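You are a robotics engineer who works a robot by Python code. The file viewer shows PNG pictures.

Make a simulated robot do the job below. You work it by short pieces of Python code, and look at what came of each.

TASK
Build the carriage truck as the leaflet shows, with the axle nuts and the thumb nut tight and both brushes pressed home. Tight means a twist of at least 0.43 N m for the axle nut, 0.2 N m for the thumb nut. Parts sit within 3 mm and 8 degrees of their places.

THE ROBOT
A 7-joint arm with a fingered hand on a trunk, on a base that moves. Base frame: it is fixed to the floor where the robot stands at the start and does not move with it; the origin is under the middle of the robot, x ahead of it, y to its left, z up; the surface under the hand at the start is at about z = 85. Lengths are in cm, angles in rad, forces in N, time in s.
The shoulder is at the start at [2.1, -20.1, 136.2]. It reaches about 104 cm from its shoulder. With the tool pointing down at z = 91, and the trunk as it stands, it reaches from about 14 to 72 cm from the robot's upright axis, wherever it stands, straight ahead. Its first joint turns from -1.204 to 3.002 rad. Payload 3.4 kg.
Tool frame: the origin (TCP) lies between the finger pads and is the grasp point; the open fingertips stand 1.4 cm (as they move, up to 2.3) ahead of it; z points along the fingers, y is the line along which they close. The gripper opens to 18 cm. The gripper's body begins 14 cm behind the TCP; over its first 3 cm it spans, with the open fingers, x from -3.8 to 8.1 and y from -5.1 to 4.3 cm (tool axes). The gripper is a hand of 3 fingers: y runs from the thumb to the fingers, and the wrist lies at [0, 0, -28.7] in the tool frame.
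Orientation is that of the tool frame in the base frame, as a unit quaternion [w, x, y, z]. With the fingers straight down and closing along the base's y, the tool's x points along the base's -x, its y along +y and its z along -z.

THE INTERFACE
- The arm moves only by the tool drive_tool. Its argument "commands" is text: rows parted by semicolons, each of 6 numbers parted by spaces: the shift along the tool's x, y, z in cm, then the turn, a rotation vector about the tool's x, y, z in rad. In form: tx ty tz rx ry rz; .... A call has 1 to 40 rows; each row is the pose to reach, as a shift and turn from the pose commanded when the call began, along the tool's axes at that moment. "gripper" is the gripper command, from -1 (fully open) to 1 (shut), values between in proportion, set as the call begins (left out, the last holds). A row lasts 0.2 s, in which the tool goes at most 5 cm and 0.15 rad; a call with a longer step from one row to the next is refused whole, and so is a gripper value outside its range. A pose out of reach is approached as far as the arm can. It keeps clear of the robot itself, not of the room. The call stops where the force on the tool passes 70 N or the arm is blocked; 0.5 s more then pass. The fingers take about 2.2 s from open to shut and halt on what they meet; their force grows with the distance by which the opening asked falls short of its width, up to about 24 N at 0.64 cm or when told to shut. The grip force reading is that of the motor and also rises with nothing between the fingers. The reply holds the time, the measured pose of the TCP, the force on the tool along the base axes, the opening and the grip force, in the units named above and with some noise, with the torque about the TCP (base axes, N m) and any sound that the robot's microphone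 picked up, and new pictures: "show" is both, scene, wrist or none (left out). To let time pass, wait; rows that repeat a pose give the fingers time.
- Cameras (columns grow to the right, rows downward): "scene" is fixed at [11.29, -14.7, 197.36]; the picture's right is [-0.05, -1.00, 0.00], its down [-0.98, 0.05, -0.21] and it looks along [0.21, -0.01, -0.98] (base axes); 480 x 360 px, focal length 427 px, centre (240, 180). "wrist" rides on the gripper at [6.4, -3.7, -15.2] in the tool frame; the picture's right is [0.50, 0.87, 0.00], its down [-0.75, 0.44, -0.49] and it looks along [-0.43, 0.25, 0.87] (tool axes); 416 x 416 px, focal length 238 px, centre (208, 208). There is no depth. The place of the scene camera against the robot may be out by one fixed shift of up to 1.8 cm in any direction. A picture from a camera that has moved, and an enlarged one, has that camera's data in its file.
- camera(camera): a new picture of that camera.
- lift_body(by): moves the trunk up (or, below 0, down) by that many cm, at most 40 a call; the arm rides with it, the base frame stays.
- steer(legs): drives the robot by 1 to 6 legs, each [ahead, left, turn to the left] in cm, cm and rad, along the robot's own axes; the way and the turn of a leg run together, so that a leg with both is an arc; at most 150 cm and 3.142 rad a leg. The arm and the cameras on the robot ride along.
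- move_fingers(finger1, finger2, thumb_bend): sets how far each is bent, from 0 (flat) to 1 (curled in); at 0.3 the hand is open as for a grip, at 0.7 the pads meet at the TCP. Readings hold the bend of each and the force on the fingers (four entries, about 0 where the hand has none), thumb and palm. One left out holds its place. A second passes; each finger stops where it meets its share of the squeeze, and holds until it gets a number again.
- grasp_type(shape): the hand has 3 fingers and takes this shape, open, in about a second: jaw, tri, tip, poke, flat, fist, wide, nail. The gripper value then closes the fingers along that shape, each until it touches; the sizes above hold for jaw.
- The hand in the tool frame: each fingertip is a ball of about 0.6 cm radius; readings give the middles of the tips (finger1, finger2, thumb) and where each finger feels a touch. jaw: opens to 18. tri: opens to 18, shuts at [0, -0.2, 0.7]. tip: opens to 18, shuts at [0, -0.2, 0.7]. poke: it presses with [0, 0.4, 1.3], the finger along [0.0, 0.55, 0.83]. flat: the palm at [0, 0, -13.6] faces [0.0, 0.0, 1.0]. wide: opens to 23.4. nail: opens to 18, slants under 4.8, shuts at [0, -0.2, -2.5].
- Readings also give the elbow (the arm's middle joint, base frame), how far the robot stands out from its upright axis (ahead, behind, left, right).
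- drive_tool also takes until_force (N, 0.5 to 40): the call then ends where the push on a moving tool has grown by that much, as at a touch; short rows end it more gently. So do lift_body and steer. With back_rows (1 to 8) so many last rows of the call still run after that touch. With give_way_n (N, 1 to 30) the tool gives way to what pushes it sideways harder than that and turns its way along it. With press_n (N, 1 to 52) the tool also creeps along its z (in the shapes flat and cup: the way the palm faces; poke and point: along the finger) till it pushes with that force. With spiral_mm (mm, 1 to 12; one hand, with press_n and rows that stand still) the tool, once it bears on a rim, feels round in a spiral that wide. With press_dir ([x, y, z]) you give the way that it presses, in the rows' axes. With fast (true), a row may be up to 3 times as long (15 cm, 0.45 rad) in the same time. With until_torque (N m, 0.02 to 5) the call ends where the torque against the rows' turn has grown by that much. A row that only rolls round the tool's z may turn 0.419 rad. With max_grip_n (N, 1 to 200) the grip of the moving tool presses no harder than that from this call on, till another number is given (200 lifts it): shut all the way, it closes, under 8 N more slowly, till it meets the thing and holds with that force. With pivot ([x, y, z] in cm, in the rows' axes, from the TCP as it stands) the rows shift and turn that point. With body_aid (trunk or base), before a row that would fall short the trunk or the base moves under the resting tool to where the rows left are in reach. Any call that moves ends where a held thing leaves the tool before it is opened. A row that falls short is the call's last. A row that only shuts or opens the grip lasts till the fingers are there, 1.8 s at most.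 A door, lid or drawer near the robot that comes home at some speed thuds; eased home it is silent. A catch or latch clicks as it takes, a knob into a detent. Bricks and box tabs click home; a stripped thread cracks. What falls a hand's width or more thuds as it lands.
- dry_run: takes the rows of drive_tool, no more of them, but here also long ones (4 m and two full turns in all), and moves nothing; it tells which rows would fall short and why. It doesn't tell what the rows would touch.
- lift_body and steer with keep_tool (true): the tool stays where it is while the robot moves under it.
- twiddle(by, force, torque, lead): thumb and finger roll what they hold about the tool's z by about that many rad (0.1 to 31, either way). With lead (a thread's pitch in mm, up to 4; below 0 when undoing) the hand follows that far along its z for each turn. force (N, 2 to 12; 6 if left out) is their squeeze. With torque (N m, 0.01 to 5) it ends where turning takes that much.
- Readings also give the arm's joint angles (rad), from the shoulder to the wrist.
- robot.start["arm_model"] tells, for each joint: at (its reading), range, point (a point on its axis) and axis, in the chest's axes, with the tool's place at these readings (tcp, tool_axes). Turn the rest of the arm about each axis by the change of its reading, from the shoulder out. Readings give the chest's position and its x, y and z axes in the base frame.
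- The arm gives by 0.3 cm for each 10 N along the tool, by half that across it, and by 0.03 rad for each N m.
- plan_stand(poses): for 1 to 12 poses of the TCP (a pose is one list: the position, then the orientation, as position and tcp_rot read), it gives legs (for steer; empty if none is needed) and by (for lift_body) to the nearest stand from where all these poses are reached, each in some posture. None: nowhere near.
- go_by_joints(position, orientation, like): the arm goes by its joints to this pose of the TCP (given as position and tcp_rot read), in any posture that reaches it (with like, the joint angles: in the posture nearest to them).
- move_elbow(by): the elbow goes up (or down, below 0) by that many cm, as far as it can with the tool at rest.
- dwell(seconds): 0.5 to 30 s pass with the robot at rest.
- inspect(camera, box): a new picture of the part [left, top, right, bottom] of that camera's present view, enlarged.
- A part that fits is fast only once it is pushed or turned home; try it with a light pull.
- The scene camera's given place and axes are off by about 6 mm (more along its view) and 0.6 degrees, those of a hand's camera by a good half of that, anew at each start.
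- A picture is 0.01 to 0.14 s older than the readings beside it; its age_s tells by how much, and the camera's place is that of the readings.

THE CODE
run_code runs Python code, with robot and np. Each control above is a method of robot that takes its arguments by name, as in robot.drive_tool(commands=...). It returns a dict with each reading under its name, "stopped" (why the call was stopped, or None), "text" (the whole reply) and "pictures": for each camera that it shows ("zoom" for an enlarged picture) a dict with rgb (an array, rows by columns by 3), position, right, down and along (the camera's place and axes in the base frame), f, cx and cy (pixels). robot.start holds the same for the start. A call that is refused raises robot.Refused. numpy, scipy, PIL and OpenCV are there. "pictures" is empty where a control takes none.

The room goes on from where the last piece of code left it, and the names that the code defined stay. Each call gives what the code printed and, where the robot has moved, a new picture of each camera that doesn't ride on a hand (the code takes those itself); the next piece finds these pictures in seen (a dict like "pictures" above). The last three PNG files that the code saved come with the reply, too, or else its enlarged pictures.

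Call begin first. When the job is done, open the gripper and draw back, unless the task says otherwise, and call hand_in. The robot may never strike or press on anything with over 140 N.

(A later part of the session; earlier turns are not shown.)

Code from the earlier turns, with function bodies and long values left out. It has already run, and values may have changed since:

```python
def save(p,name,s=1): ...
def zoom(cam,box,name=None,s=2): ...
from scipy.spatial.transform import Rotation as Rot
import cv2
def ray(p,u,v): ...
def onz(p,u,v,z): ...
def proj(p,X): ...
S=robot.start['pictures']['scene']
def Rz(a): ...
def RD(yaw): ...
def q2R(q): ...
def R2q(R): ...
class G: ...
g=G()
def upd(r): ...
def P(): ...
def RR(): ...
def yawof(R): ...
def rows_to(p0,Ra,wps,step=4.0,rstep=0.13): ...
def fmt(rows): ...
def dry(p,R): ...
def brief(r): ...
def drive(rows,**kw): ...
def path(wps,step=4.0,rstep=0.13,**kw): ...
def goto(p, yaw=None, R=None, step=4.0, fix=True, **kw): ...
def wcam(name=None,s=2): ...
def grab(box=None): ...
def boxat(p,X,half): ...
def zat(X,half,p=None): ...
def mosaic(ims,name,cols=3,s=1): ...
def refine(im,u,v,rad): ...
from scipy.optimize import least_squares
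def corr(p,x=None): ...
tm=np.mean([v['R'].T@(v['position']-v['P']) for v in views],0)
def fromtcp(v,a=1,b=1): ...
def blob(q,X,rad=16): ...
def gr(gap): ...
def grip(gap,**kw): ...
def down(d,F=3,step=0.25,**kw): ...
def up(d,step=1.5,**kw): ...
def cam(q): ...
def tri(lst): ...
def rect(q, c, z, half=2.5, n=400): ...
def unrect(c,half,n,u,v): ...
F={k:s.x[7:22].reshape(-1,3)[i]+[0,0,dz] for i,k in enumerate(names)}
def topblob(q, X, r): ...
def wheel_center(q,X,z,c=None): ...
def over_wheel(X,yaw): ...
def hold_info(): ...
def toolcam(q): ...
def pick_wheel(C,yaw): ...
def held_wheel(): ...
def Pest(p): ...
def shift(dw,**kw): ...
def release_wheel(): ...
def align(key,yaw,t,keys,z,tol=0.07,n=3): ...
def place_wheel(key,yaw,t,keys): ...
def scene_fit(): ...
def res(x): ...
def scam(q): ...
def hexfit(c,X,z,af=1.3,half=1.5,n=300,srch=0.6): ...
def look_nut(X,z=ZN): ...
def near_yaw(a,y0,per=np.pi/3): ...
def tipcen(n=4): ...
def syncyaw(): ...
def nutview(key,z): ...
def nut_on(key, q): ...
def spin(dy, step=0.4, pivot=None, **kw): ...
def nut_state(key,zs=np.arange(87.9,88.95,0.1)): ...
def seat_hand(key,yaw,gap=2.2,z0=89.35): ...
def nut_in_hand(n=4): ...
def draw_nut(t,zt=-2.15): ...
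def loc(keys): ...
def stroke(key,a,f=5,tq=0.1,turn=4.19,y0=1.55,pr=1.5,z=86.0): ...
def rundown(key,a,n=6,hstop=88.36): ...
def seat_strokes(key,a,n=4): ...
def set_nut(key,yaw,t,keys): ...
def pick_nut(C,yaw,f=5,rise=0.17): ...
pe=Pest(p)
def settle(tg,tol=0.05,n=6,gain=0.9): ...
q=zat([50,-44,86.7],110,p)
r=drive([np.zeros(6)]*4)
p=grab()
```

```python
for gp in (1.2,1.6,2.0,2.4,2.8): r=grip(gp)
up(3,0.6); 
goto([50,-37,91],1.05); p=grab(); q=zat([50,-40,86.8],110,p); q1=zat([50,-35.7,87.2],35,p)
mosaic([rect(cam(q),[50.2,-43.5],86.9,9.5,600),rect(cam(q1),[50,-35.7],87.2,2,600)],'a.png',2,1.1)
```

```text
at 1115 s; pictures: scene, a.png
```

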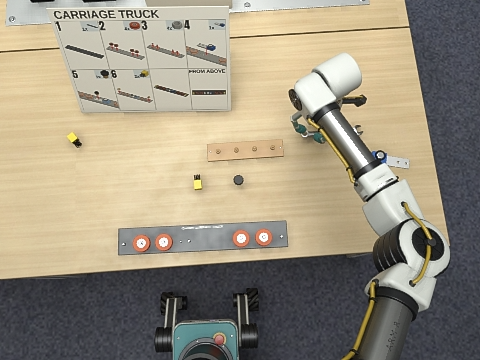

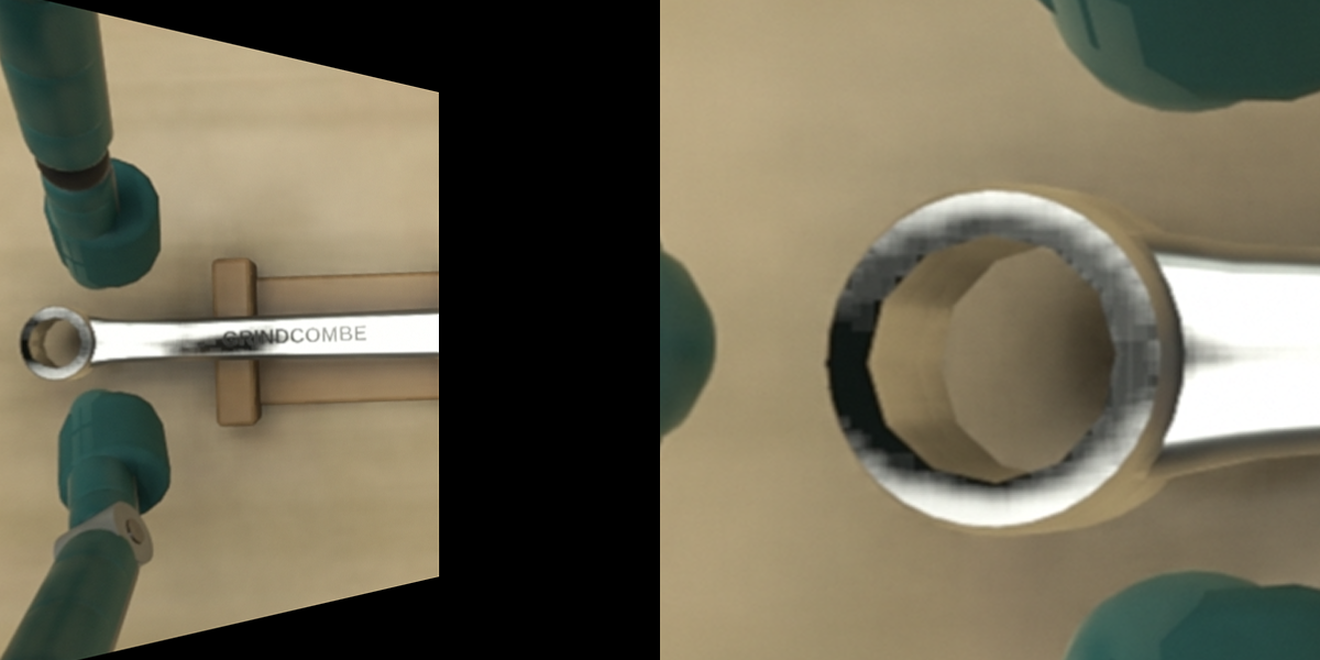

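```python
RG=np.array([49.83,-35.73]); ims=[]
for yw in (-1.047+0.026,-3.1416+0.026):
    goto([RG[0],RG[1],90.5],yw,gripper=gr(3.2)); print(g.last['joint angles']); 
    goto([RG[0],RG[1],88.6],yw); p=grab(); ims.append(p); up(2)
mosaic(ims,'a.png',2,1.6)
```

```text
[0.998, 0.593, -1.042, 1.185, 1.068, -1.55, -0.086]
[0.885, 0.489, -0.756, 1.15, 0.848, -1.667, 1.909]
at 1130 s; pictures: scene, a.png
```

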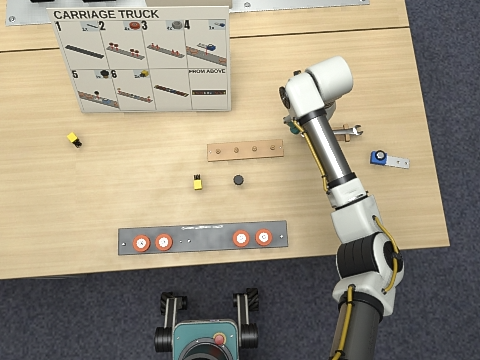

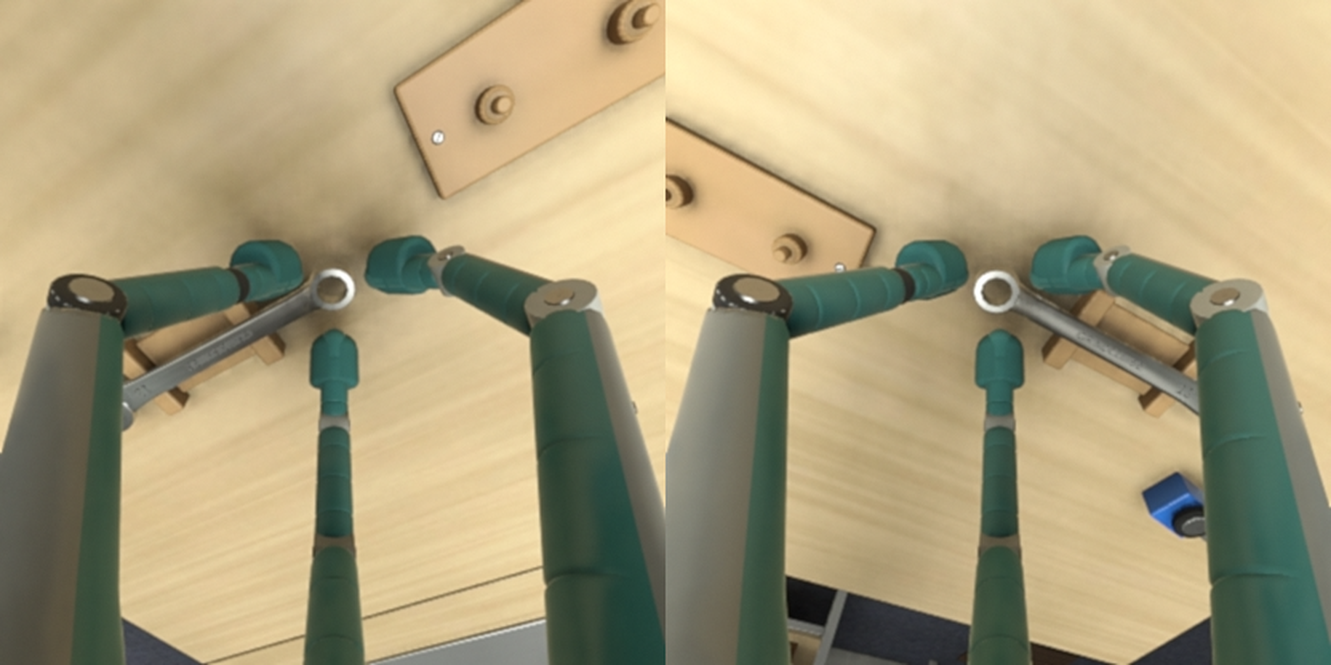

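```python
SPY=1.047+0.026
goto([RG[0],RG[1],91],SPY); goto([RG[0],RG[1],88.6],SPY)
def ringcen(z=87.15):
    p=grab(); q=zat([RG[0],RG[1],z],35,p); half=2.0;n=400; I=rect(cam(q),RG,z,half,n); px=2*half/(n-1)
    gI=cv2.GaussianBlur(I.astype(np.float32).mean(2),(0,0),1.5); gx=cv2.Sobel(gI,cv2.CV_32F,1,0); gy=cv2.Sobel(gI,cv2.CV_32F,0,1); M=np.hypot(gx,gy)
    yy,xx=np.mgrid[-110:111,-110:111]; rr=np.hypot(xx,yy)*px; K=((abs(rr-1.02)<0.02)|(abs(rr-0.735)<0.025)).astype(np.float32)
    C=cv2.filter2D(np.sqrt(M),-1,K)[140:260,140:260]; v,u=np.unravel_index(C.argmax(),C.shape); u+=140;v+=140
    J=I.copy(); cv2.circle(J,(int(u),int(v)),int(1.02/px),(255,0,0),1); return unrect(RG,half,n,u,v),Pest(p),J
c,pe,J=ringcen(); print(c,pe)
settle([c[0],c[1],87.27]); hold_info()
c,pe,J2=ringcen(); print(c,pe); mosaic([J,J2],'a.png')
```

```text
[ 49.795 -35.575] [ 49.879 -35.501  88.6  ]
settled [ 49.794 -35.531  87.235] 2
gap 3.13 gf 0.1 ff [0.0, 0.0, 0.1, 0.0, 0.1, 0.0] tips [[1.87, 0.98, 0.77], [-1.94, 1.23, 0.78], [0.03, -2.23, 0.71]] touch None
[ 49.855 -35.625] [ 49.794 -35.531  87.235]
at 1143 s; pictures: scene, a.png
```

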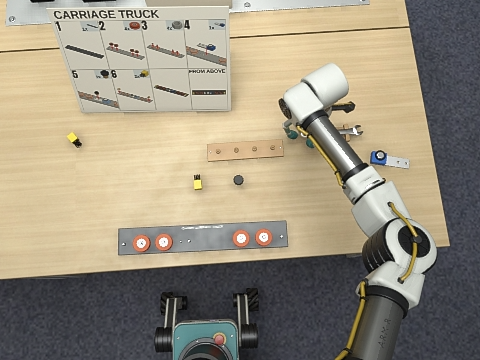

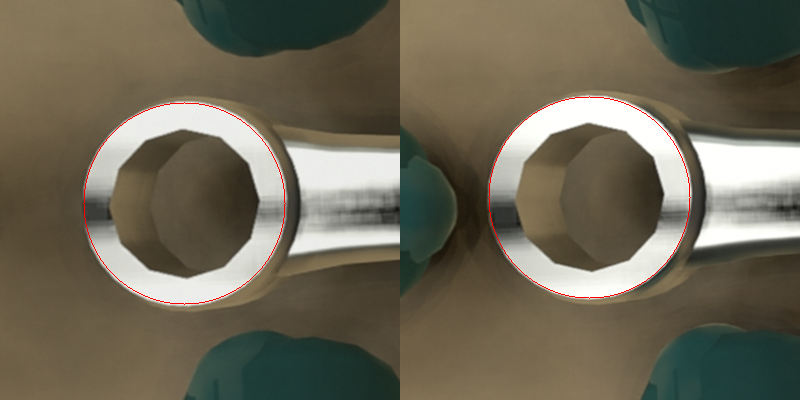

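```python
r=drive([np.zeros(6)],gripper=1,max_grip_n=5); brief(r); hold_info()
r=drive([np.zeros(6)]*4); hold_info()
r=drive([np.zeros(6)]*4,gripper=1,max_grip_n=15); brief(r); hold_info()
p=grab(); hold_info(); print(Pest(p)); mosaic([zat(P(),60,p),p],'a.png',2,1.4)
```

```text
t 1144.0 pos [49.8, -35.52, 87.18] yaw 1.072 F [-0.9, -0.2, 0.1] T [-0.02, -0.01, 0.01] gap 1.74 gf 3.0 stop None
gap 1.74 gf 3.0 ff [3.9, 2.8, 0.1, 0.1, 4.0, 0.0] tips [[1.33, 0.72, 0.79], [-1.31, 0.79, 0.67], [-0.07, -1.53, 0.8]] touch [[0.89, 0.53, 0.79], [-0.95, 0.49, 0.65], [-0.08, -1.09, 0.69]]
gap 1.69 gf 3.4 ff [4.0, 2.8, 0.0, 0.1, 3.8, 0.0] tips [[1.33, 0.72, 0.79], [-1.31, 0.79, 0.67], [-0.07, -1.53, 0.8]] touch [[0.94, 0.52, 0.86], [-0.9, 0.45, 0.66], [-0.02, -1.06, 0.65]]
t 1145.9 pos [49.8, -35.51, 87.18] yaw 1.072 F [-0.1, 0.8, -0.1] T [-0.03, 0.01, -0.04] gap 1.77 gf 9.9 stop None
gap 1.77 gf 9.9 ff [9.8, 8.7, 0.0, 0.0, 11.2, 0.0] tips [[1.18, 0.82, 0.78], [-1.27, 0.75, 0.62], [-0.07, -1.53, 0.8]] touch [[0.91, 0.41, 0.67], [-0.85, 0.47, 0.65], [-0.02, -1.18, 0.66]]
gap 1.77 gf 10.7 ff [9.8, 8.6, 0.1, 0.0, 11.2, 0.1] tips [[1.18, 0.82, 0.78], [-1.27, 0.75, 0.62], [-0.07, -1.53, 0.8]] touch [[0.84, 0.44, 0.71], [-0.82, 0.49, 0.59], [-0.03, -1.11, 0.73]]
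[ 49.789 -35.531  87.23 ]
at 1146 s; pictures: scene, a.png
```

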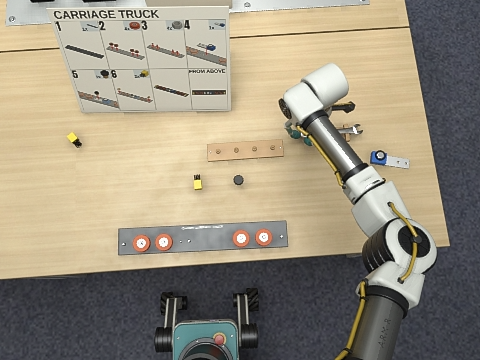

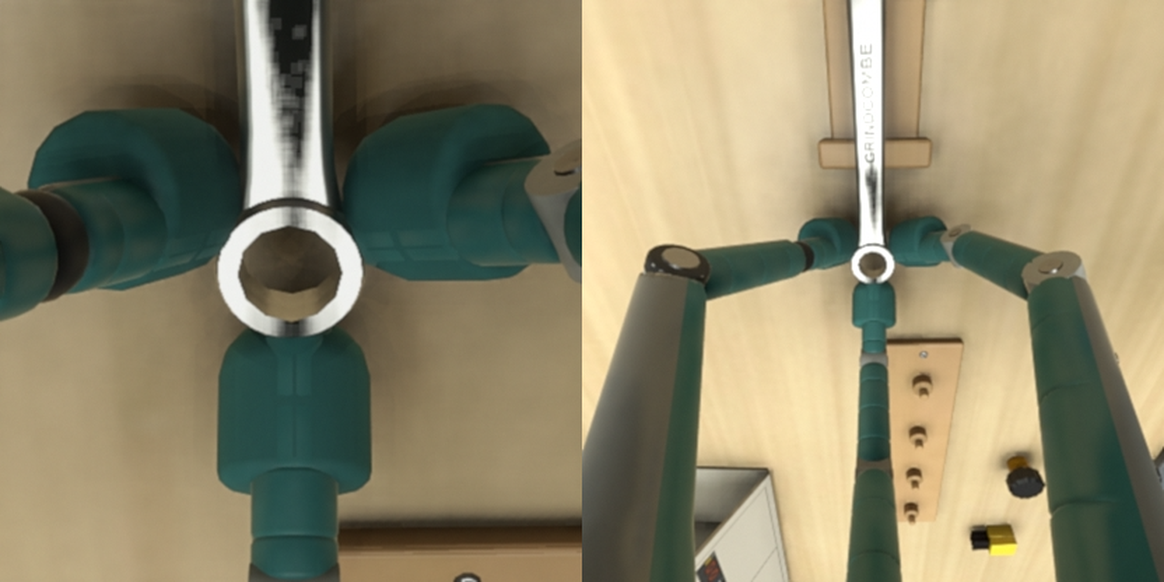

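```python
r=drive([np.zeros(6)]*5,gripper=1,max_grip_n=200); brief(r); hold_info()
q0=zoom('wrist',[128,0,288,160]); z0=P()[2]
r=up(1.5,0.3); brief(r); hold_info(); q1=zoom('wrist',[128,0,288,160])
r=upd(robot.dwell(seconds=8)); print(r['mean force']); hold_info(); q2=zoom('wrist',[128,0,288,160])
mosaic([q0,q1,q2],'a.png'); zoom('scene',[290,105,380,165],'b.png')
```

```text
t 1147.6 pos [49.8, -35.51, 87.19] yaw 1.072 F [0.1, -0.3, 0.4] T [-0.02, -0.04, -0.03] gap 1.77 gf 17.4 stop None
gap 1.77 gf 17.4 ff [17.8, 12.9, 0.0, 0.0, 18.1, 0.0] tips [[1.2, 0.62, 0.74], [-1.16, 0.49, 0.57], [0.01, -1.4, 0.59]] touch [[1.01, 0.43, 0.7], [-0.82, 0.56, 0.59], [0.03, -1.11, 0.7]]
t 1149.0 pos [49.81, -35.63, 88.74] yaw 1.072 F [0.7, 0.2, -0.7] T [0.07, 0.05, 0.0] gap 1.75 gf 16.8 stop None
gap 1.75 gf 16.8 ff [18.9, 13.9, 0.1, 0.0, 19.5, 0.0] tips [[1.52, 0.54, 0.84], [-0.78, 0.75, 0.48], [0.02, -1.33, 0.56]] touch [[1.32, 0.29, 0.79], [-0.37, 0.52, 0.49], [0.11, -1.12, 0.48]]
[0.1, 0.01, -0.71]
gap 1.71 gf 16.9 ff [22.4, 10.5, 0.0, 0.0, 20.2, 0.0] tips [[1.28, 0.7, 0.69], [-0.88, 0.58, 0.6], [0.02, -1.33, 0.56]] touch [[1.06, 0.53, 0.74], [-0.65, 0.54, 0.82], [0.14, -1.13, 0.57]]
at 1157 s; pictures: scene, a.png, b.png
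```

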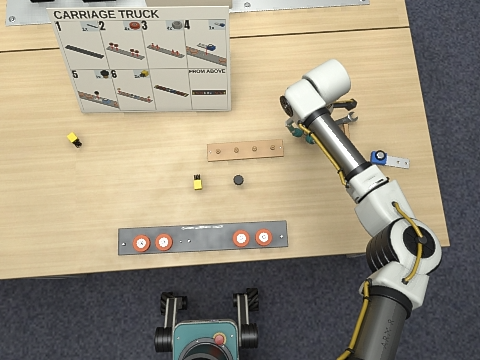

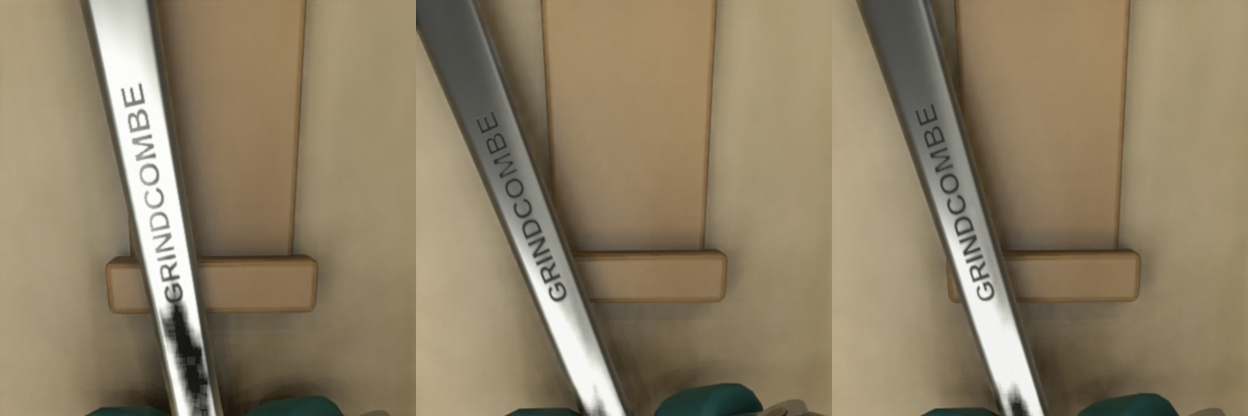

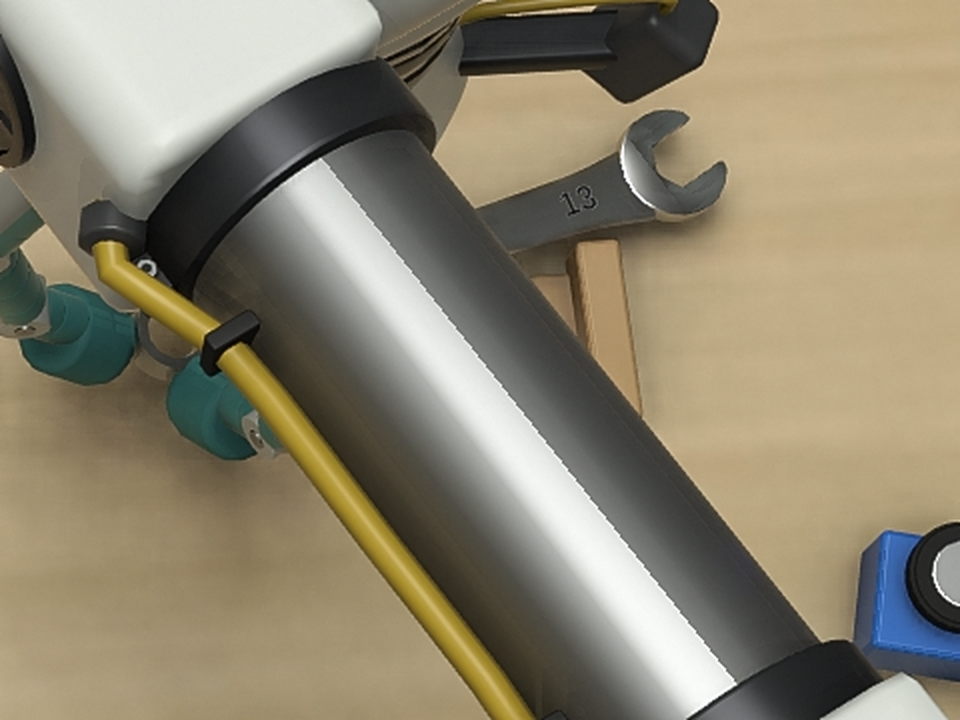

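```python
p=grab(); hold_info(); qz=zat(P()+[0,0,-0.3],45,p)
zs=zoom('scene',[330,105,370,135])
mosaic([qz,p,zs],'a.png',3,1.2)
tc=toolcam(q2)
def sag(q,uvG,uvE,ringc=(0.1,0,0.45)):
    # points G and E of the lettering lie 4.95 and 8.85 cm from the ring
    tc=toolcam(q)
    def res(x):
        d=np.array([np.cos(x[0])*np.cos(x[1]),np.sin(x[0])*np.cos(x[1]),np.sin(x[1])]); o=np.array([x[2],x[3],x[4]])
        return np.r_[proj(tc,o+d*LG)-uvG,proj(tc,o+d*LE)-uvE,(o-ringc)*100]
    s=least_squares(res,[-0.52,0,*ringc]); return np.degrees(s.x[:2]),s.x[2:],s.fun[:4]
G0=onz(toolcam(q0),174,295,0.5); E0=onz(toolcam(q0),133,97,0.5); print(G0,E0); LG=np.linalg.norm(G0[:2]-[0.05,0]); LE=np.linalg.norm(E0[:2]-[0.05,0]); print(LG,LE)
print(sag(q0,(174,295),(133,97),(0.05,0,0.5)),sag(q1,(557-416,292),(487-416,121),(0.3,0,0.5)),sag(q2,(984-832,291),(926-832,113),(0.2,0,0.5)))
```

```text
gap 1.71 gf 16.9 ff [22.0, 10.5, 0.0, 0.0, 20.0, 0.0] tips [[1.28, 0.7, 0.69], [-1.03, 0.59, 0.62], [0.02, -1.33, 0.56]] touch [[1.12, 0.43, 0.69], [-0.62, 0.52, 0.68], [0.02, -1.12, 0.55]]
[ 3.815 -3.162  0.5  ] [ 6.708 -5.674  0.5  ]
4.916946348058701 8.747537987212572
(array([-40.378,   0.006]), array([0.051, 0.002, 0.5  ]), array([-1.175,  0.223,  0.572, -0.118])) (array([-51.706,   7.399]), array([ 0.308, -0.007,  0.501]), array([ 0.319,  2.621,  0.291, -0.27 ])) (array([-47.596,   6.741]), array([ 0.207, -0.007,  0.501]), array([ 0.511,  2.34 ,  0.121, -0.072]))
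at 1157 s; pictures: scene, a.png
```

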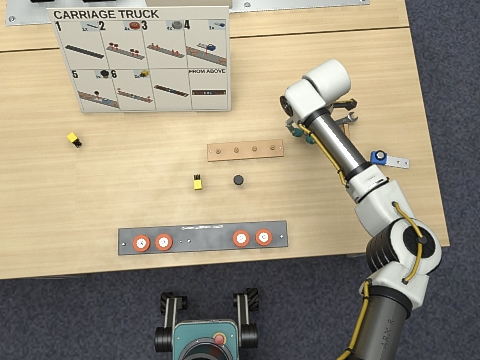

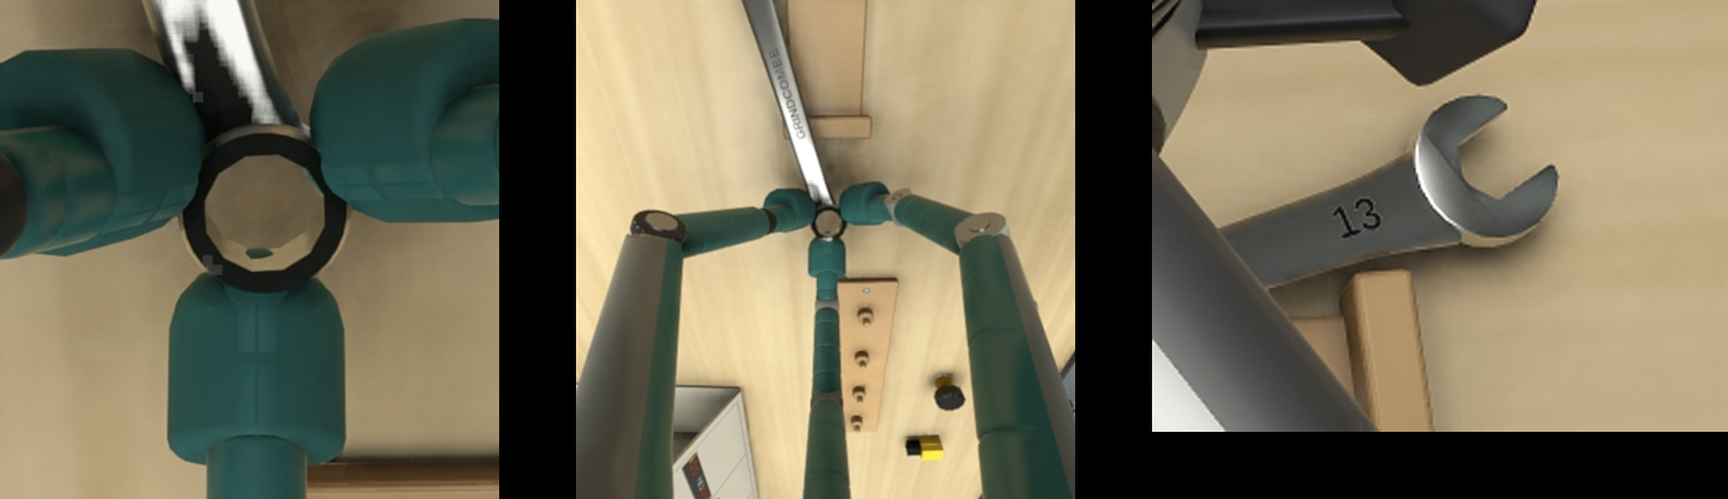

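```python
ims=[]
for k in range(2):
    r=up(1.0,0.25); r=upd(robot.dwell(seconds=3)); print(r['position'],r['mean force'],r['wrist_torque']); hold_info()
    ims+= [zoom('wrist',[128,0,288,160]),zoom('wrist',[168,145,248,225]),zoom('scene',[330,100,370,130])]
mosaic(ims,'a.png',3)
```

```text
[49.9, -35.66, 89.88] [0.09, -0.21, -0.81] [0.08, 0.03, -0.03]
gap 1.77 gf 24.3 ff [27.8, 16.2, 0.1, 0.0, 26.1, 0.1] tips [[1.28, 0.7, 0.69], [-0.91, 0.64, 0.55], [0.02, -1.33, 0.56]] touch [[1.06, 0.55, 0.7], [-0.59, 0.59, 0.56], [0.11, -1.0, 0.65]]
[49.86, -35.56, 90.94] [0.09, 0.02, -0.53] [0.07, 0.03, 0.01]
gap 1.79 gf 24.3 ff [29.1, 15.3, 0.0, 0.0, 26.6, 0.1] tips [[1.28, 0.7, 0.69], [-0.91, 0.64, 0.55], [0.02, -1.33, 0.56]] touch [[1.09, 0.51, 0.72], [-0.59, 0.49, 0.68], [0.11, -1.07, 0.62]]
at 1166 s; pictures: scene, a.png
```

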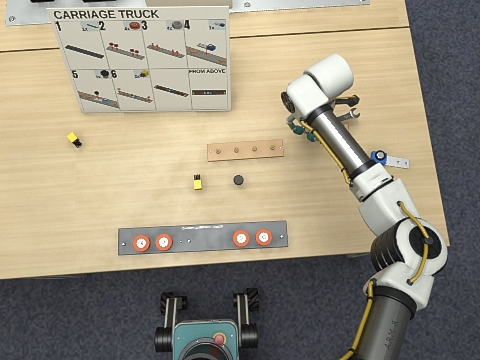

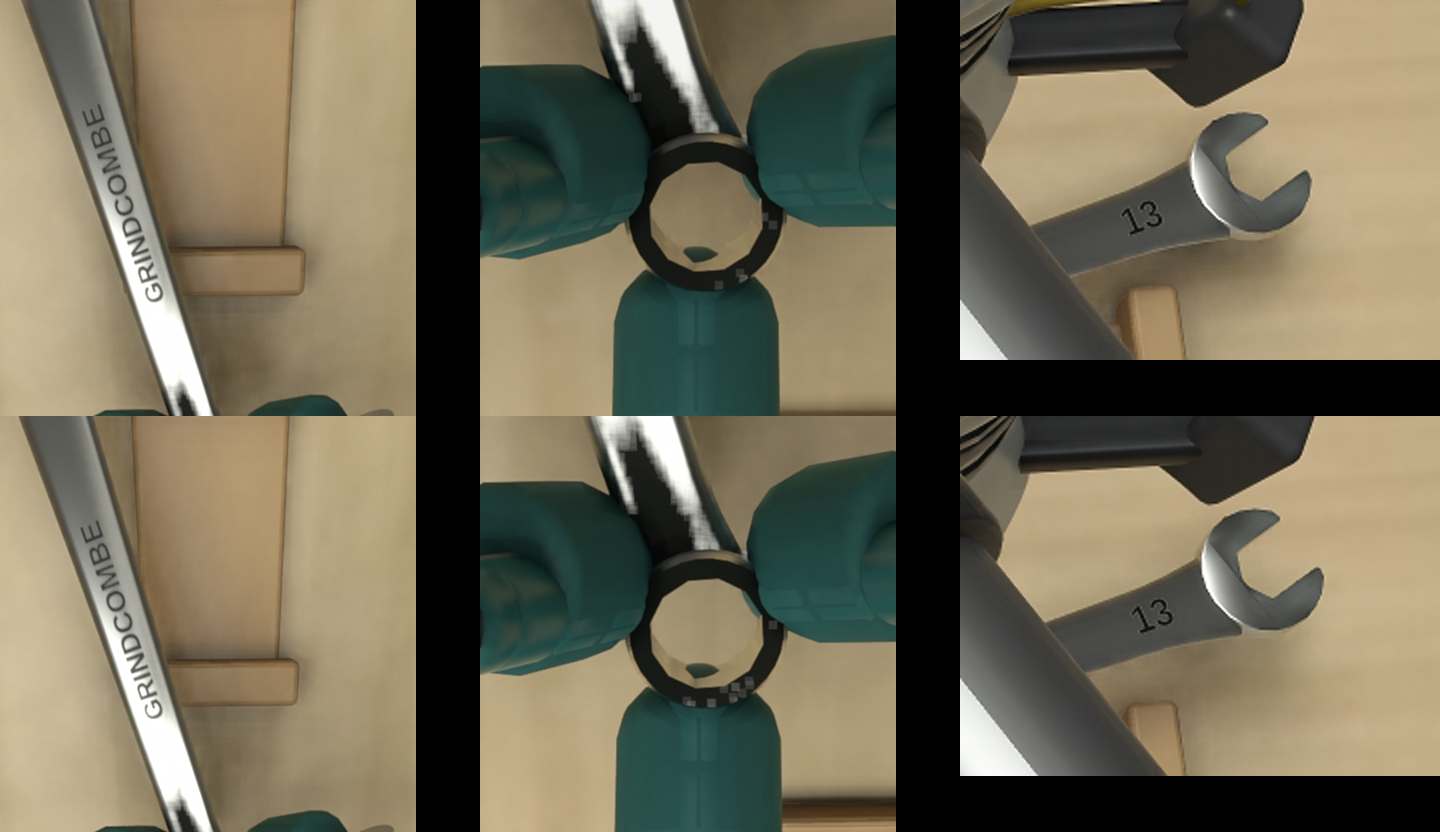

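```python
SVs=[]
def jaw_guess(): return P()+RR()@np.array([10.2,-10.9,3.3])
def sview(X=None,half=15):
    upd(robot.dwell(seconds=0.5)); w=wcam(); X=jaw_guess() if X is None else X
    uv=proj(scam(S),X); q=dict(zoom('scene',[uv[0]-half*4/3,uv[1]-half,uv[0]+half*4/3,uv[1]+half])); q['P']=0.5*(P()+w['position']-RR()@tm); q['R']=RR(); return q
SVs.append(sview())
up(3,0.75); syncyaw()
r=path([([45,-30,94.5],RD(0.3))],step=1.5,rstep=0.06); syncyaw(); SVs.append(sview())
r=path([([39,-20,94.5],RD(-0.83))],step=1.5,rstep=0.06); syncyaw(); hold_info(); SVs.append(sview())
mosaic(SVs+[zoom('wrist',[128,0,288,160])],'a.png',2,1.3)
```

```text
gap 1.74 gf 24.0 ff [28.3, 15.2, 0.1, 0.0, 26.0, 0.1] tips [[1.28, 0.7, 0.69], [-0.91, 0.64, 0.55], [0.02, -1.33, 0.56]] touch [[1.16, 0.47, 0.7], [-0.6, 0.43, 0.67], [0.06, -0.97, 0.61]]
at 1177 s; pictures: scene, a.png
```

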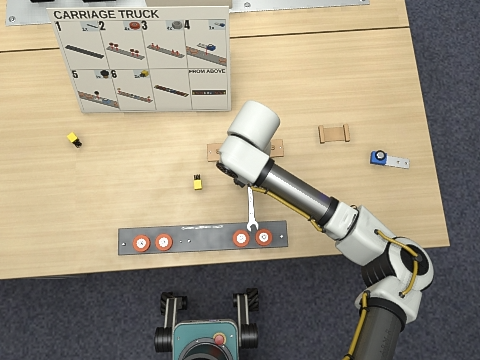

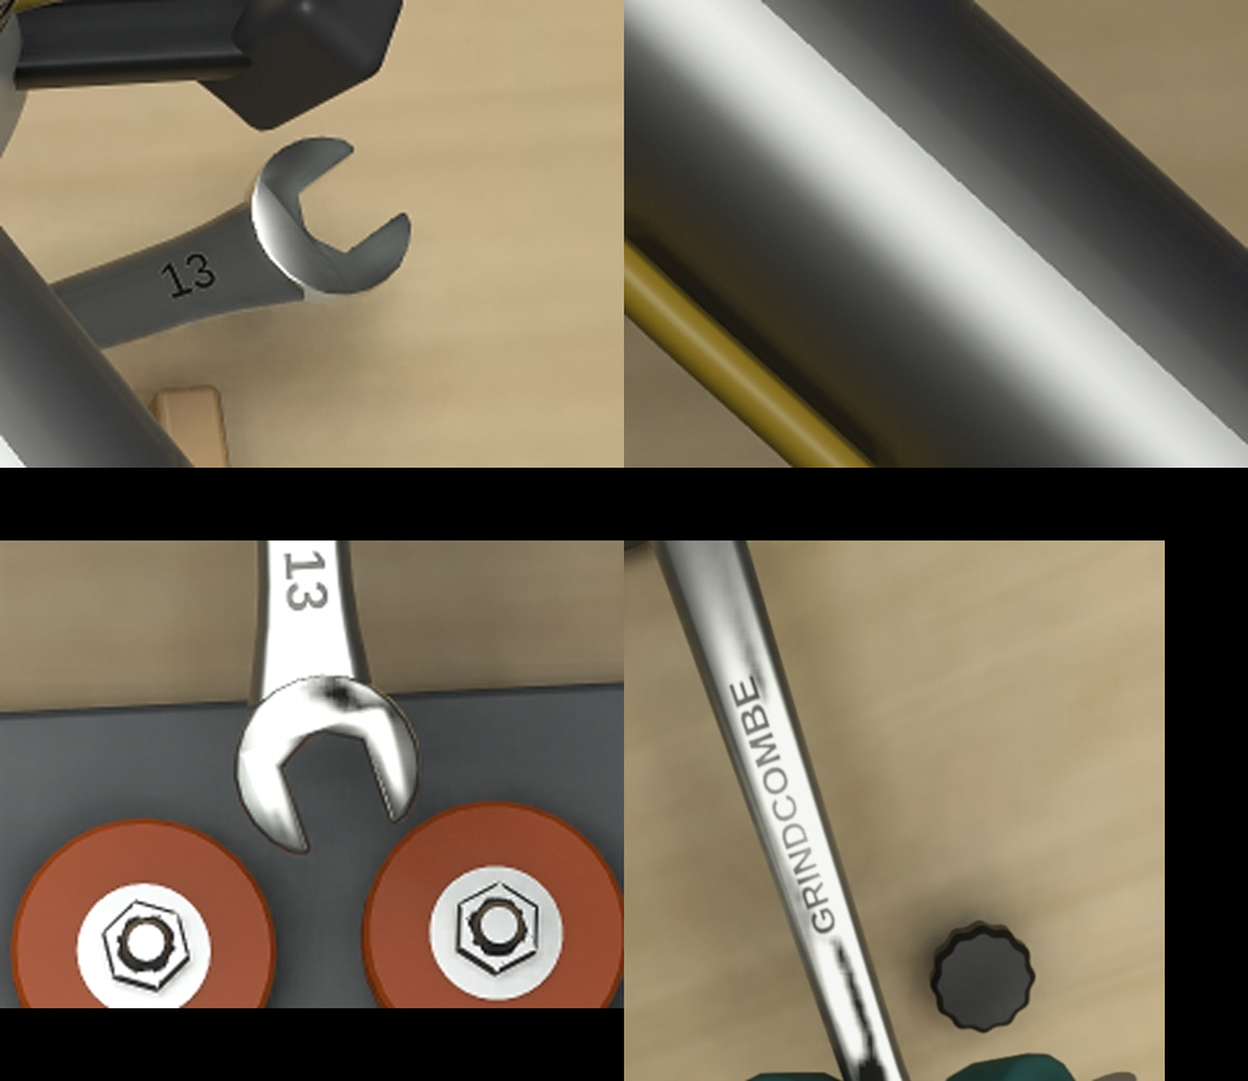

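```python
JM=np.array([[15.91,0.96,.27],[14.56,.58,.27],[14.93,-.76,.27],[16.27,-.39,.27]]); JC=np.array([15.11,0.02,0])
ob=[(SVs[0],np.array([[353,152],[298,192],[349,254],[403,213]])/1.3),(SVs[2],(np.array([[393,819],[367,738],[281,769],[306,851]])-[0,541])/1.3)]
def spR(x): return Rz(x[0])@Rot.from_rotvec([0,-x[1],0]).as_matrix()@Rot.from_rotvec([np.pi+x[2],0,0]).as_matrix()
def res(x):
    out=[]
    for q,uv in ob:
        for m,u in zip(JM,uv): out+=list((proj(scam(q),q['P']+q['R']@(x[3:6]+spR(x)@m))-u)/2)
    return np.r_[out,(x[3:6]-[0.2,0,0.65])/0.1,x[2]/0.2]
s=least_squares(res,[-0.83,0.2,0,0.2,0,0.65]); print(np.degrees(s.x[:3]),s.x[3:],s.fun.round(1)); g.sp=s.x
print('jaw in tool',s.x[3:]+spR(s.x)@JC,'base',P()+RR()@(s.x[3:]+spR(s.x)@JC))
def edgehex(q,X,z=88.3):
    half=1.5;n=300; I=rect(scam(q),X,z,half,n); px=2*half/(n-1); gI=cv2.GaussianBlur(I.astype(np.float32).mean(2),(0,0),1.5); best=(-1e9,)
    m=95; vv,uu=np.mgrid[-m:m+1,-m:m+1]; xx=-vv*px; yy=-uu*px; rr=np.hypot(xx,yy)
    for a in np.arange(0,60,1.0)*np.pi/180:
        d=np.max([xx*np.cos(a+k*np.pi/3)+yy*np.sin(a+k*np.pi/3) for k in range(6)],0)
        e=abs(d-0.64)<0.025; o=(abs(d-0.55)<0.025)|(abs(d-0.78)<0.025); K=o/o.sum()-e/e.sum()
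        C=cv2.filter2D(gI,-1,K.astype(np.float32))[110:190,110:190]; v,u=np.unravel_index(C.argmax(),C.shape)
        if C[v,u]>best[0]: best=(C[v,u],u+110,v+110,a)
    sc,u,v,a=best; J=I.copy()
    pp=np.array([[u-np.sin(a+np.pi/6+k*np.pi/3)*.75/px,v-np.cos(a+np.pi/6+k*np.pi/3)*.75/px] for k in range(6)]); cv2.polylines(J,[pp.round().astype(np.int32)],True,(255,0,0),1)
    return np.r_[unrect(X,half,n,u,v),z],a,J
def snut(key):
    uv=proj(scam(S),F[key]); q=zoom('scene',[uv[0]-20,uv[1]-15,uv[0]+20,uv[1]+15]); return edgehex(q,F[key])
NS={};ims=[]
for k in('ax1','ax2','ax3','ax4'):
    C,a,J=snut(k); NS[k]=(C,a); print(k,C,np.degrees(a)); ims.append(J)
mosaic(ims,'a.png',4)
```

```text
[-48.256   7.291   0.534] [0.106 0.112 0.623] [ 1.   0.5  0.3  1.1  0.2  0.6  1.2  0.5  0.6  1.  -0.5  0.   0.9 -1.1  2.1 -0.7 -0.9  1.1 -0.3  0. ]
jaw in tool [ 10.07  -11.084   2.54 ] base [ 24.179 -20.076  91.748]
ax1 [21.685  8.751 88.3  ] 6.0
ax2 [21.735  2.965 88.3  ] 28.0
ax3 [ 21.895 -17.015  88.3  ] 42.0
ax4 [ 21.956 -22.815  88.3  ] 25.0
at 1177 s; pictures: a.png
```

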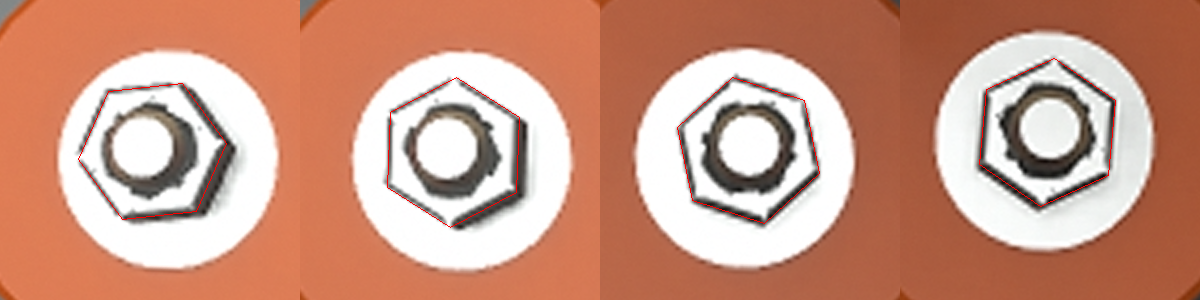

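```python
def sp_pose(Jb,th,pitch=np.radians(2.5)):
    Rs=spR(g.sp); Rb=Rz(th)@Rot.from_rotvec([0,pitch,0]).as_matrix(); R=Rb@Rs.T
    return np.array(Jb)-R@(g.sp[3:]+Rs@JC),R
def jaw_now(Pp=None,R=None):
    Pp=P() if Pp is None else Pp; R=RR() if R is None else R
    Rs=spR(g.sp); X=R@Rs[:,0]; return Pp+R@(g.sp[3:]+Rs@JC),np.arctan2(X[1],X[0])
def spgo(Jb,th,step=1.0,rstep=0.04,**kw):
    p_,R_=sp_pose(Jb,th); r=path([(p_,R_)],step=step,rstep=rstep,**kw); syncyaw(); return r
JA=np.radians(15.6)
def jshow(key,name='a.png',half=12):
    q=sview(F[key],half); c=scam(q); Jb,th=jaw_now(q['P'],q['R'])
    h=2.5;n=500; C=NS[key][0]; I=rect(c,C,88.2,h,n); px=2*h/(n-1); J=I.copy()
    for m in JM:
        X=q['P']+q['R']@(g.sp[3:]+spR(g.sp)@m); X=onz(c,*proj(c,X+[0,0,0.2]),88.2); cv2.circle(J,(int((C[1]+h-X[1])/px),int((C[0]+h-X[0])/px)),3,(255,0,0),-1)
    print('jaw',Jb,np.degrees(th),'P',q['P']); 
    if name: mosaic([I,J,zoom('wrist',[128,0,288,160])],name)
    return I
key='ax4'; C,a=NS[key]; th=np.radians(175)-JA; d=np.array([np.cos(th+JA),np.sin(th+JA),0])
J0=np.r_[C[:2],0]-1.7*d
r=spgo(J0+[0,0,90.5],th); brief(r)
r=spgo(J0+[0,0,89.0],th); brief(r); hold_info()
I=jshow(key)
```

```text
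t 1179.7 pos [37.56, -28.52, 91.77] yaw -1.208 F [0.5, 0.3, -1.6] T [-0.02, -0.08, -0.05] gap 1.74 gf 24.2 stop None
t 1180.8 pos [37.93, -28.36, 90.25] yaw -1.208 F [0.1, -0.3, -1.1] T [0.0, -0.05, 0.0] gap 1.74 gf 24.1 stop None
gap 1.74 gf 24.1 ff [28.7, 14.9, 0.0, 0.0, 26.2, 0.0] tips [[1.28, 0.7, 0.69], [-0.91, 0.64, 0.55], [0.02, -1.33, 0.56]] touch [[1.1, 0.45, 0.75], [-0.65, 0.53, 0.65], [0.0, -1.02, 0.54]]
jaw [ 23.766 -22.833  89.034] 159.08694108950178 P [ 37.856 -28.366  90.301]
at 1181 s; pictures: scene, a.png
```

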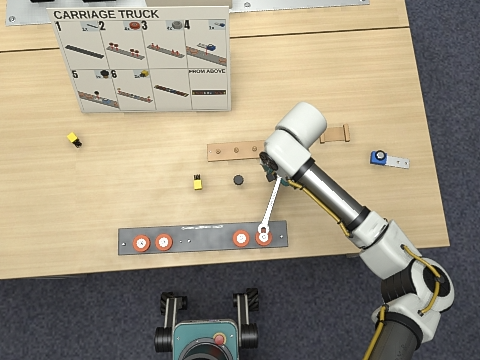

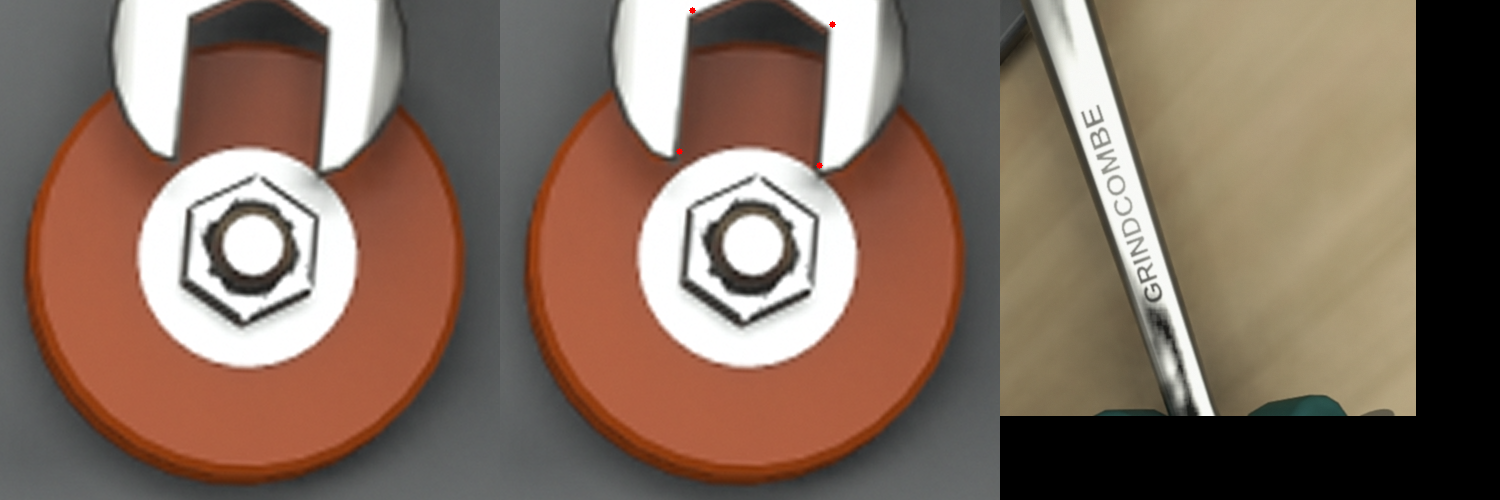

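```python
def textpatch(): return zoom('wrist',[140,20,210,90])['rgb'].astype(np.float32).mean(2)
def tshift(A_,B_):
    T=A_[140:300,150:260]; C_=cv2.matchTemplate(B_,T,cv2.TM_CCOEFF_NORMED); v,u=np.unravel_index(C_.argmax(),C_.shape); return u-150,v-140,round(float(C_.max()),2)
T0=textpatch()
for z in (88.3,88.0,87.75,87.5):
    r=spgo(J0+[0,0,z],th,step=0.3); r=upd(robot.dwell(seconds=1.0)); print(z,jaw_now()[0],r['mean force'],r['wrist_torque'],tshift(T0,textpatch()))
I=jshow(key)
```

```text
88.3 [ 23.572 -22.999  88.328] [-0.15, -0.03, -0.59] [-0.03, -0.07, 0.03] (np.int64(0), np.int64(0), 1.0)
88.0 [ 23.746 -22.88   88.027] [-0.13, 0.18, -0.85] [-0.01, -0.08, 0.0] (np.int64(0), np.int64(0), 1.0)
87.75 [ 23.563 -23.045  87.636] [-0.06, 0.08, -0.91] [0.01, -0.03, -0.01] (np.int64(0), np.int64(-3), 0.99)
87.5 [ 23.583 -23.035  87.576] [0.08, 0.06, -0.94] [0.0, -0.01, 0.02] (np.int64(-1), np.int64(-4), 0.99)
jaw [ 23.583 -23.045  87.611] 159.48923300538164 P [ 37.71  -28.479  88.885]
at 1190 s; pictures: scene, a.png
```

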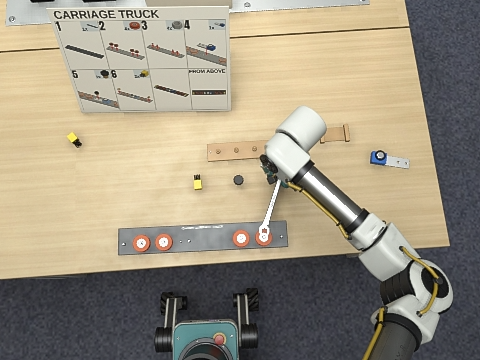

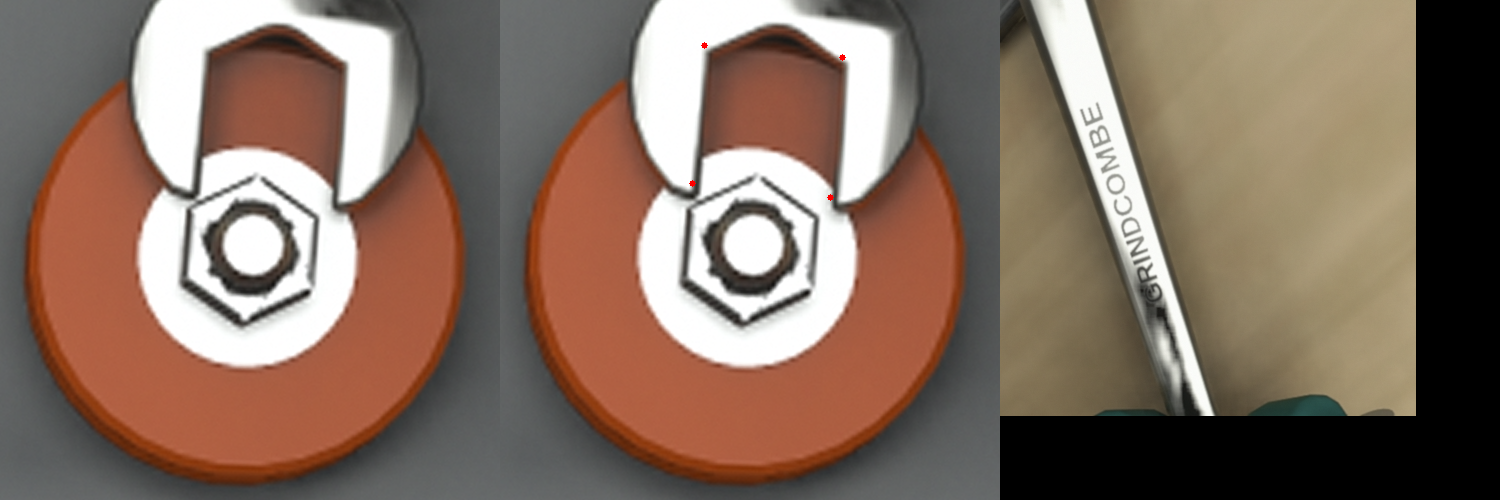

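```python
shift([0,0.15,0.05]); I0=jshow(key,None)
def slide(dw,F_=3,step=0.1):
    dw=np.array(dw,float); n=max(1,int(np.ceil(np.linalg.norm(dw)/step))); v=RR().T@dw
    return drive([np.r_[v*(i+1)/n,0,0,0] for i in range(n)],until_force=F_)
r=slide(d*1.55); brief(r); r=upd(robot.dwell(seconds=1.0)); print(r['mean force'])
I=jshow(key,None); mosaic([I0,I],'a.png')
```

```text
jaw [ 23.666 -22.811  87.717] 159.17146062665185 P [ 37.763 -28.323  88.99 ]
t 1192.7 pos [37.64, -28.37, 88.94] yaw -1.207 F [0.2, -0.8, -0.1] T [0.02, -0.08, 0.0] gap 1.73 gf 24.1 stop stopped in row 4: the force on the tool changed by as much as was asked; the commanded pose now lies on the row's line, as far along as the tool got
[0.78, -0.18, -0.35]
jaw [ 23.572 -22.734  87.763] 159.1601885507434 P [ 37.669 -28.252  89.013]
at 1194 s; pictures: scene, a.png
```

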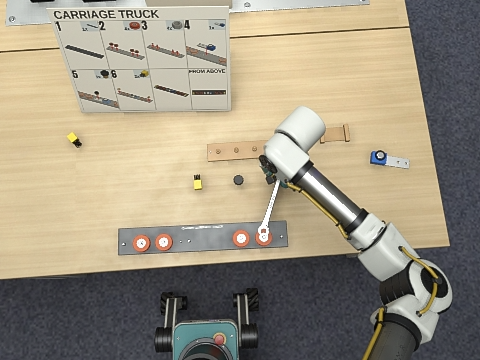

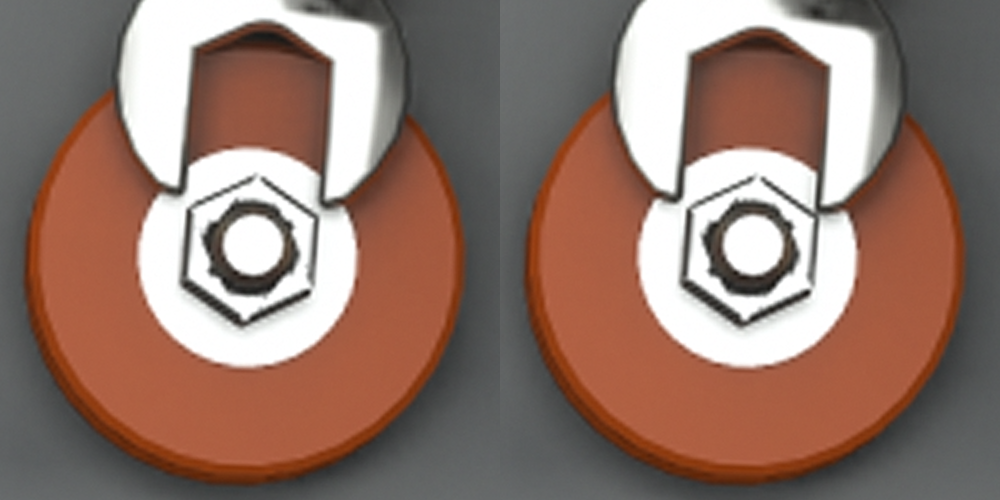

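```python
def zrot(ang,dw=(0,0,0)):
    R_=RR(); return np.r_[R_.T@np.array(dw,float),R_.T@np.array([0,0,ang])]
drive([zrot(0.004,-d*0.1)]); I0=jshow(key,None)
r=slide(d*1.5); brief(r); r=upd(robot.dwell(seconds=1.0)); print(r['mean force'])
I=jshow(key,None); mosaic([I0,I],'a.png')
```

```text
jaw [ 23.585 -22.835  87.778] 159.6383434060495 P [ 37.725 -28.234  89.059]
t 1196.9 pos [37.67, -28.3, 89.03] yaw -1.198 F [0.4, -0.9, -0.2] T [0.0, -0.03, 0.01] gap 1.76 gf 23.7 stop stopped in row 4: the force on the tool changed by as much as was asked; the commanded pose now lies on the row's line, as far along as the tool got
[0.72, -0.33, -0.78]
jaw [ 23.55  -22.91   87.758] 159.6383434060495 P [ 37.69  -28.309  89.039]
at 1198 s; pictures: scene, a.png
```

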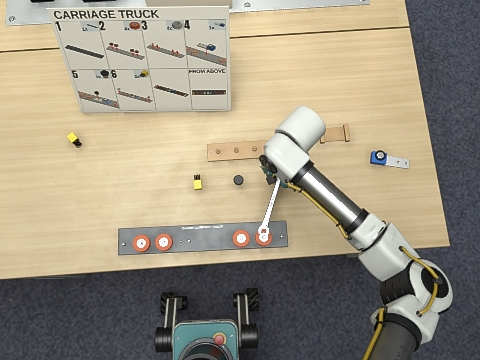

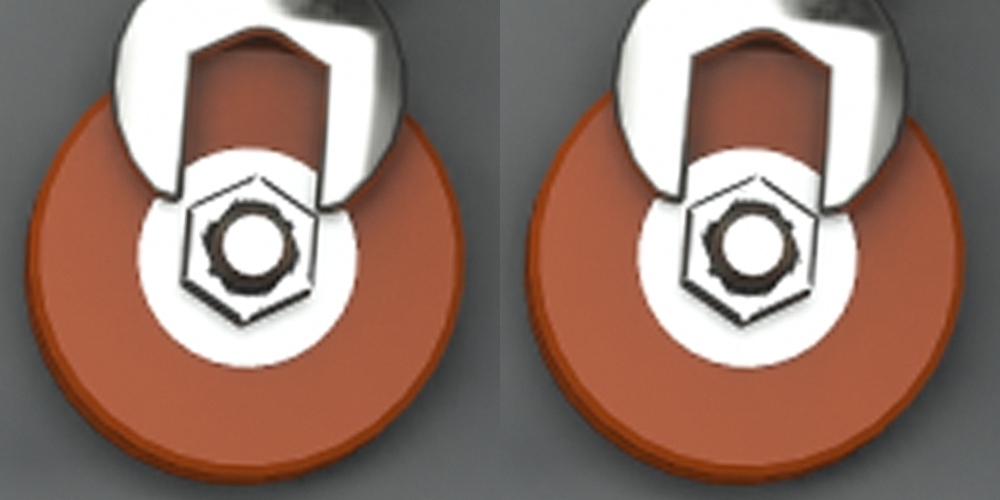

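```python
shift(-d*0.35+[0,0,0.25]); I0=jshow(key,None); print(tshift(T0,textpatch()))
r=slide(d*1.8,3.5); brief(r); r=upd(robot.dwell(seconds=1.0)); print(r['mean force'],tshift(T0,textpatch()))
I=jshow(key,None); mosaic([I0,I],'a.png')
```

```text
jaw [ 23.88  -22.845  87.958] 159.6383434060495 P [ 38.02  -28.244  89.239]
(np.int64(-6), np.int64(1), 1.0)
t 1201.9 pos [37.67, -28.23, 89.25] yaw -1.199 F [1.4, 0.0, -1.0] T [-0.06, -0.04, 0.02] gap 1.77 gf 23.8 stop stopped in row 8: the force on the tool changed by as much as was asked; the commanded pose now lies on the row's line, as far along as the tool got
[1.23, -0.27, -0.72] (np.int64(1), np.int64(1), 1.0)
jaw [ 23.53  -22.879  87.958] 159.73276152259083 P [ 37.678 -28.255  89.239]
at 1203 s; pictures: scene, a.png
```

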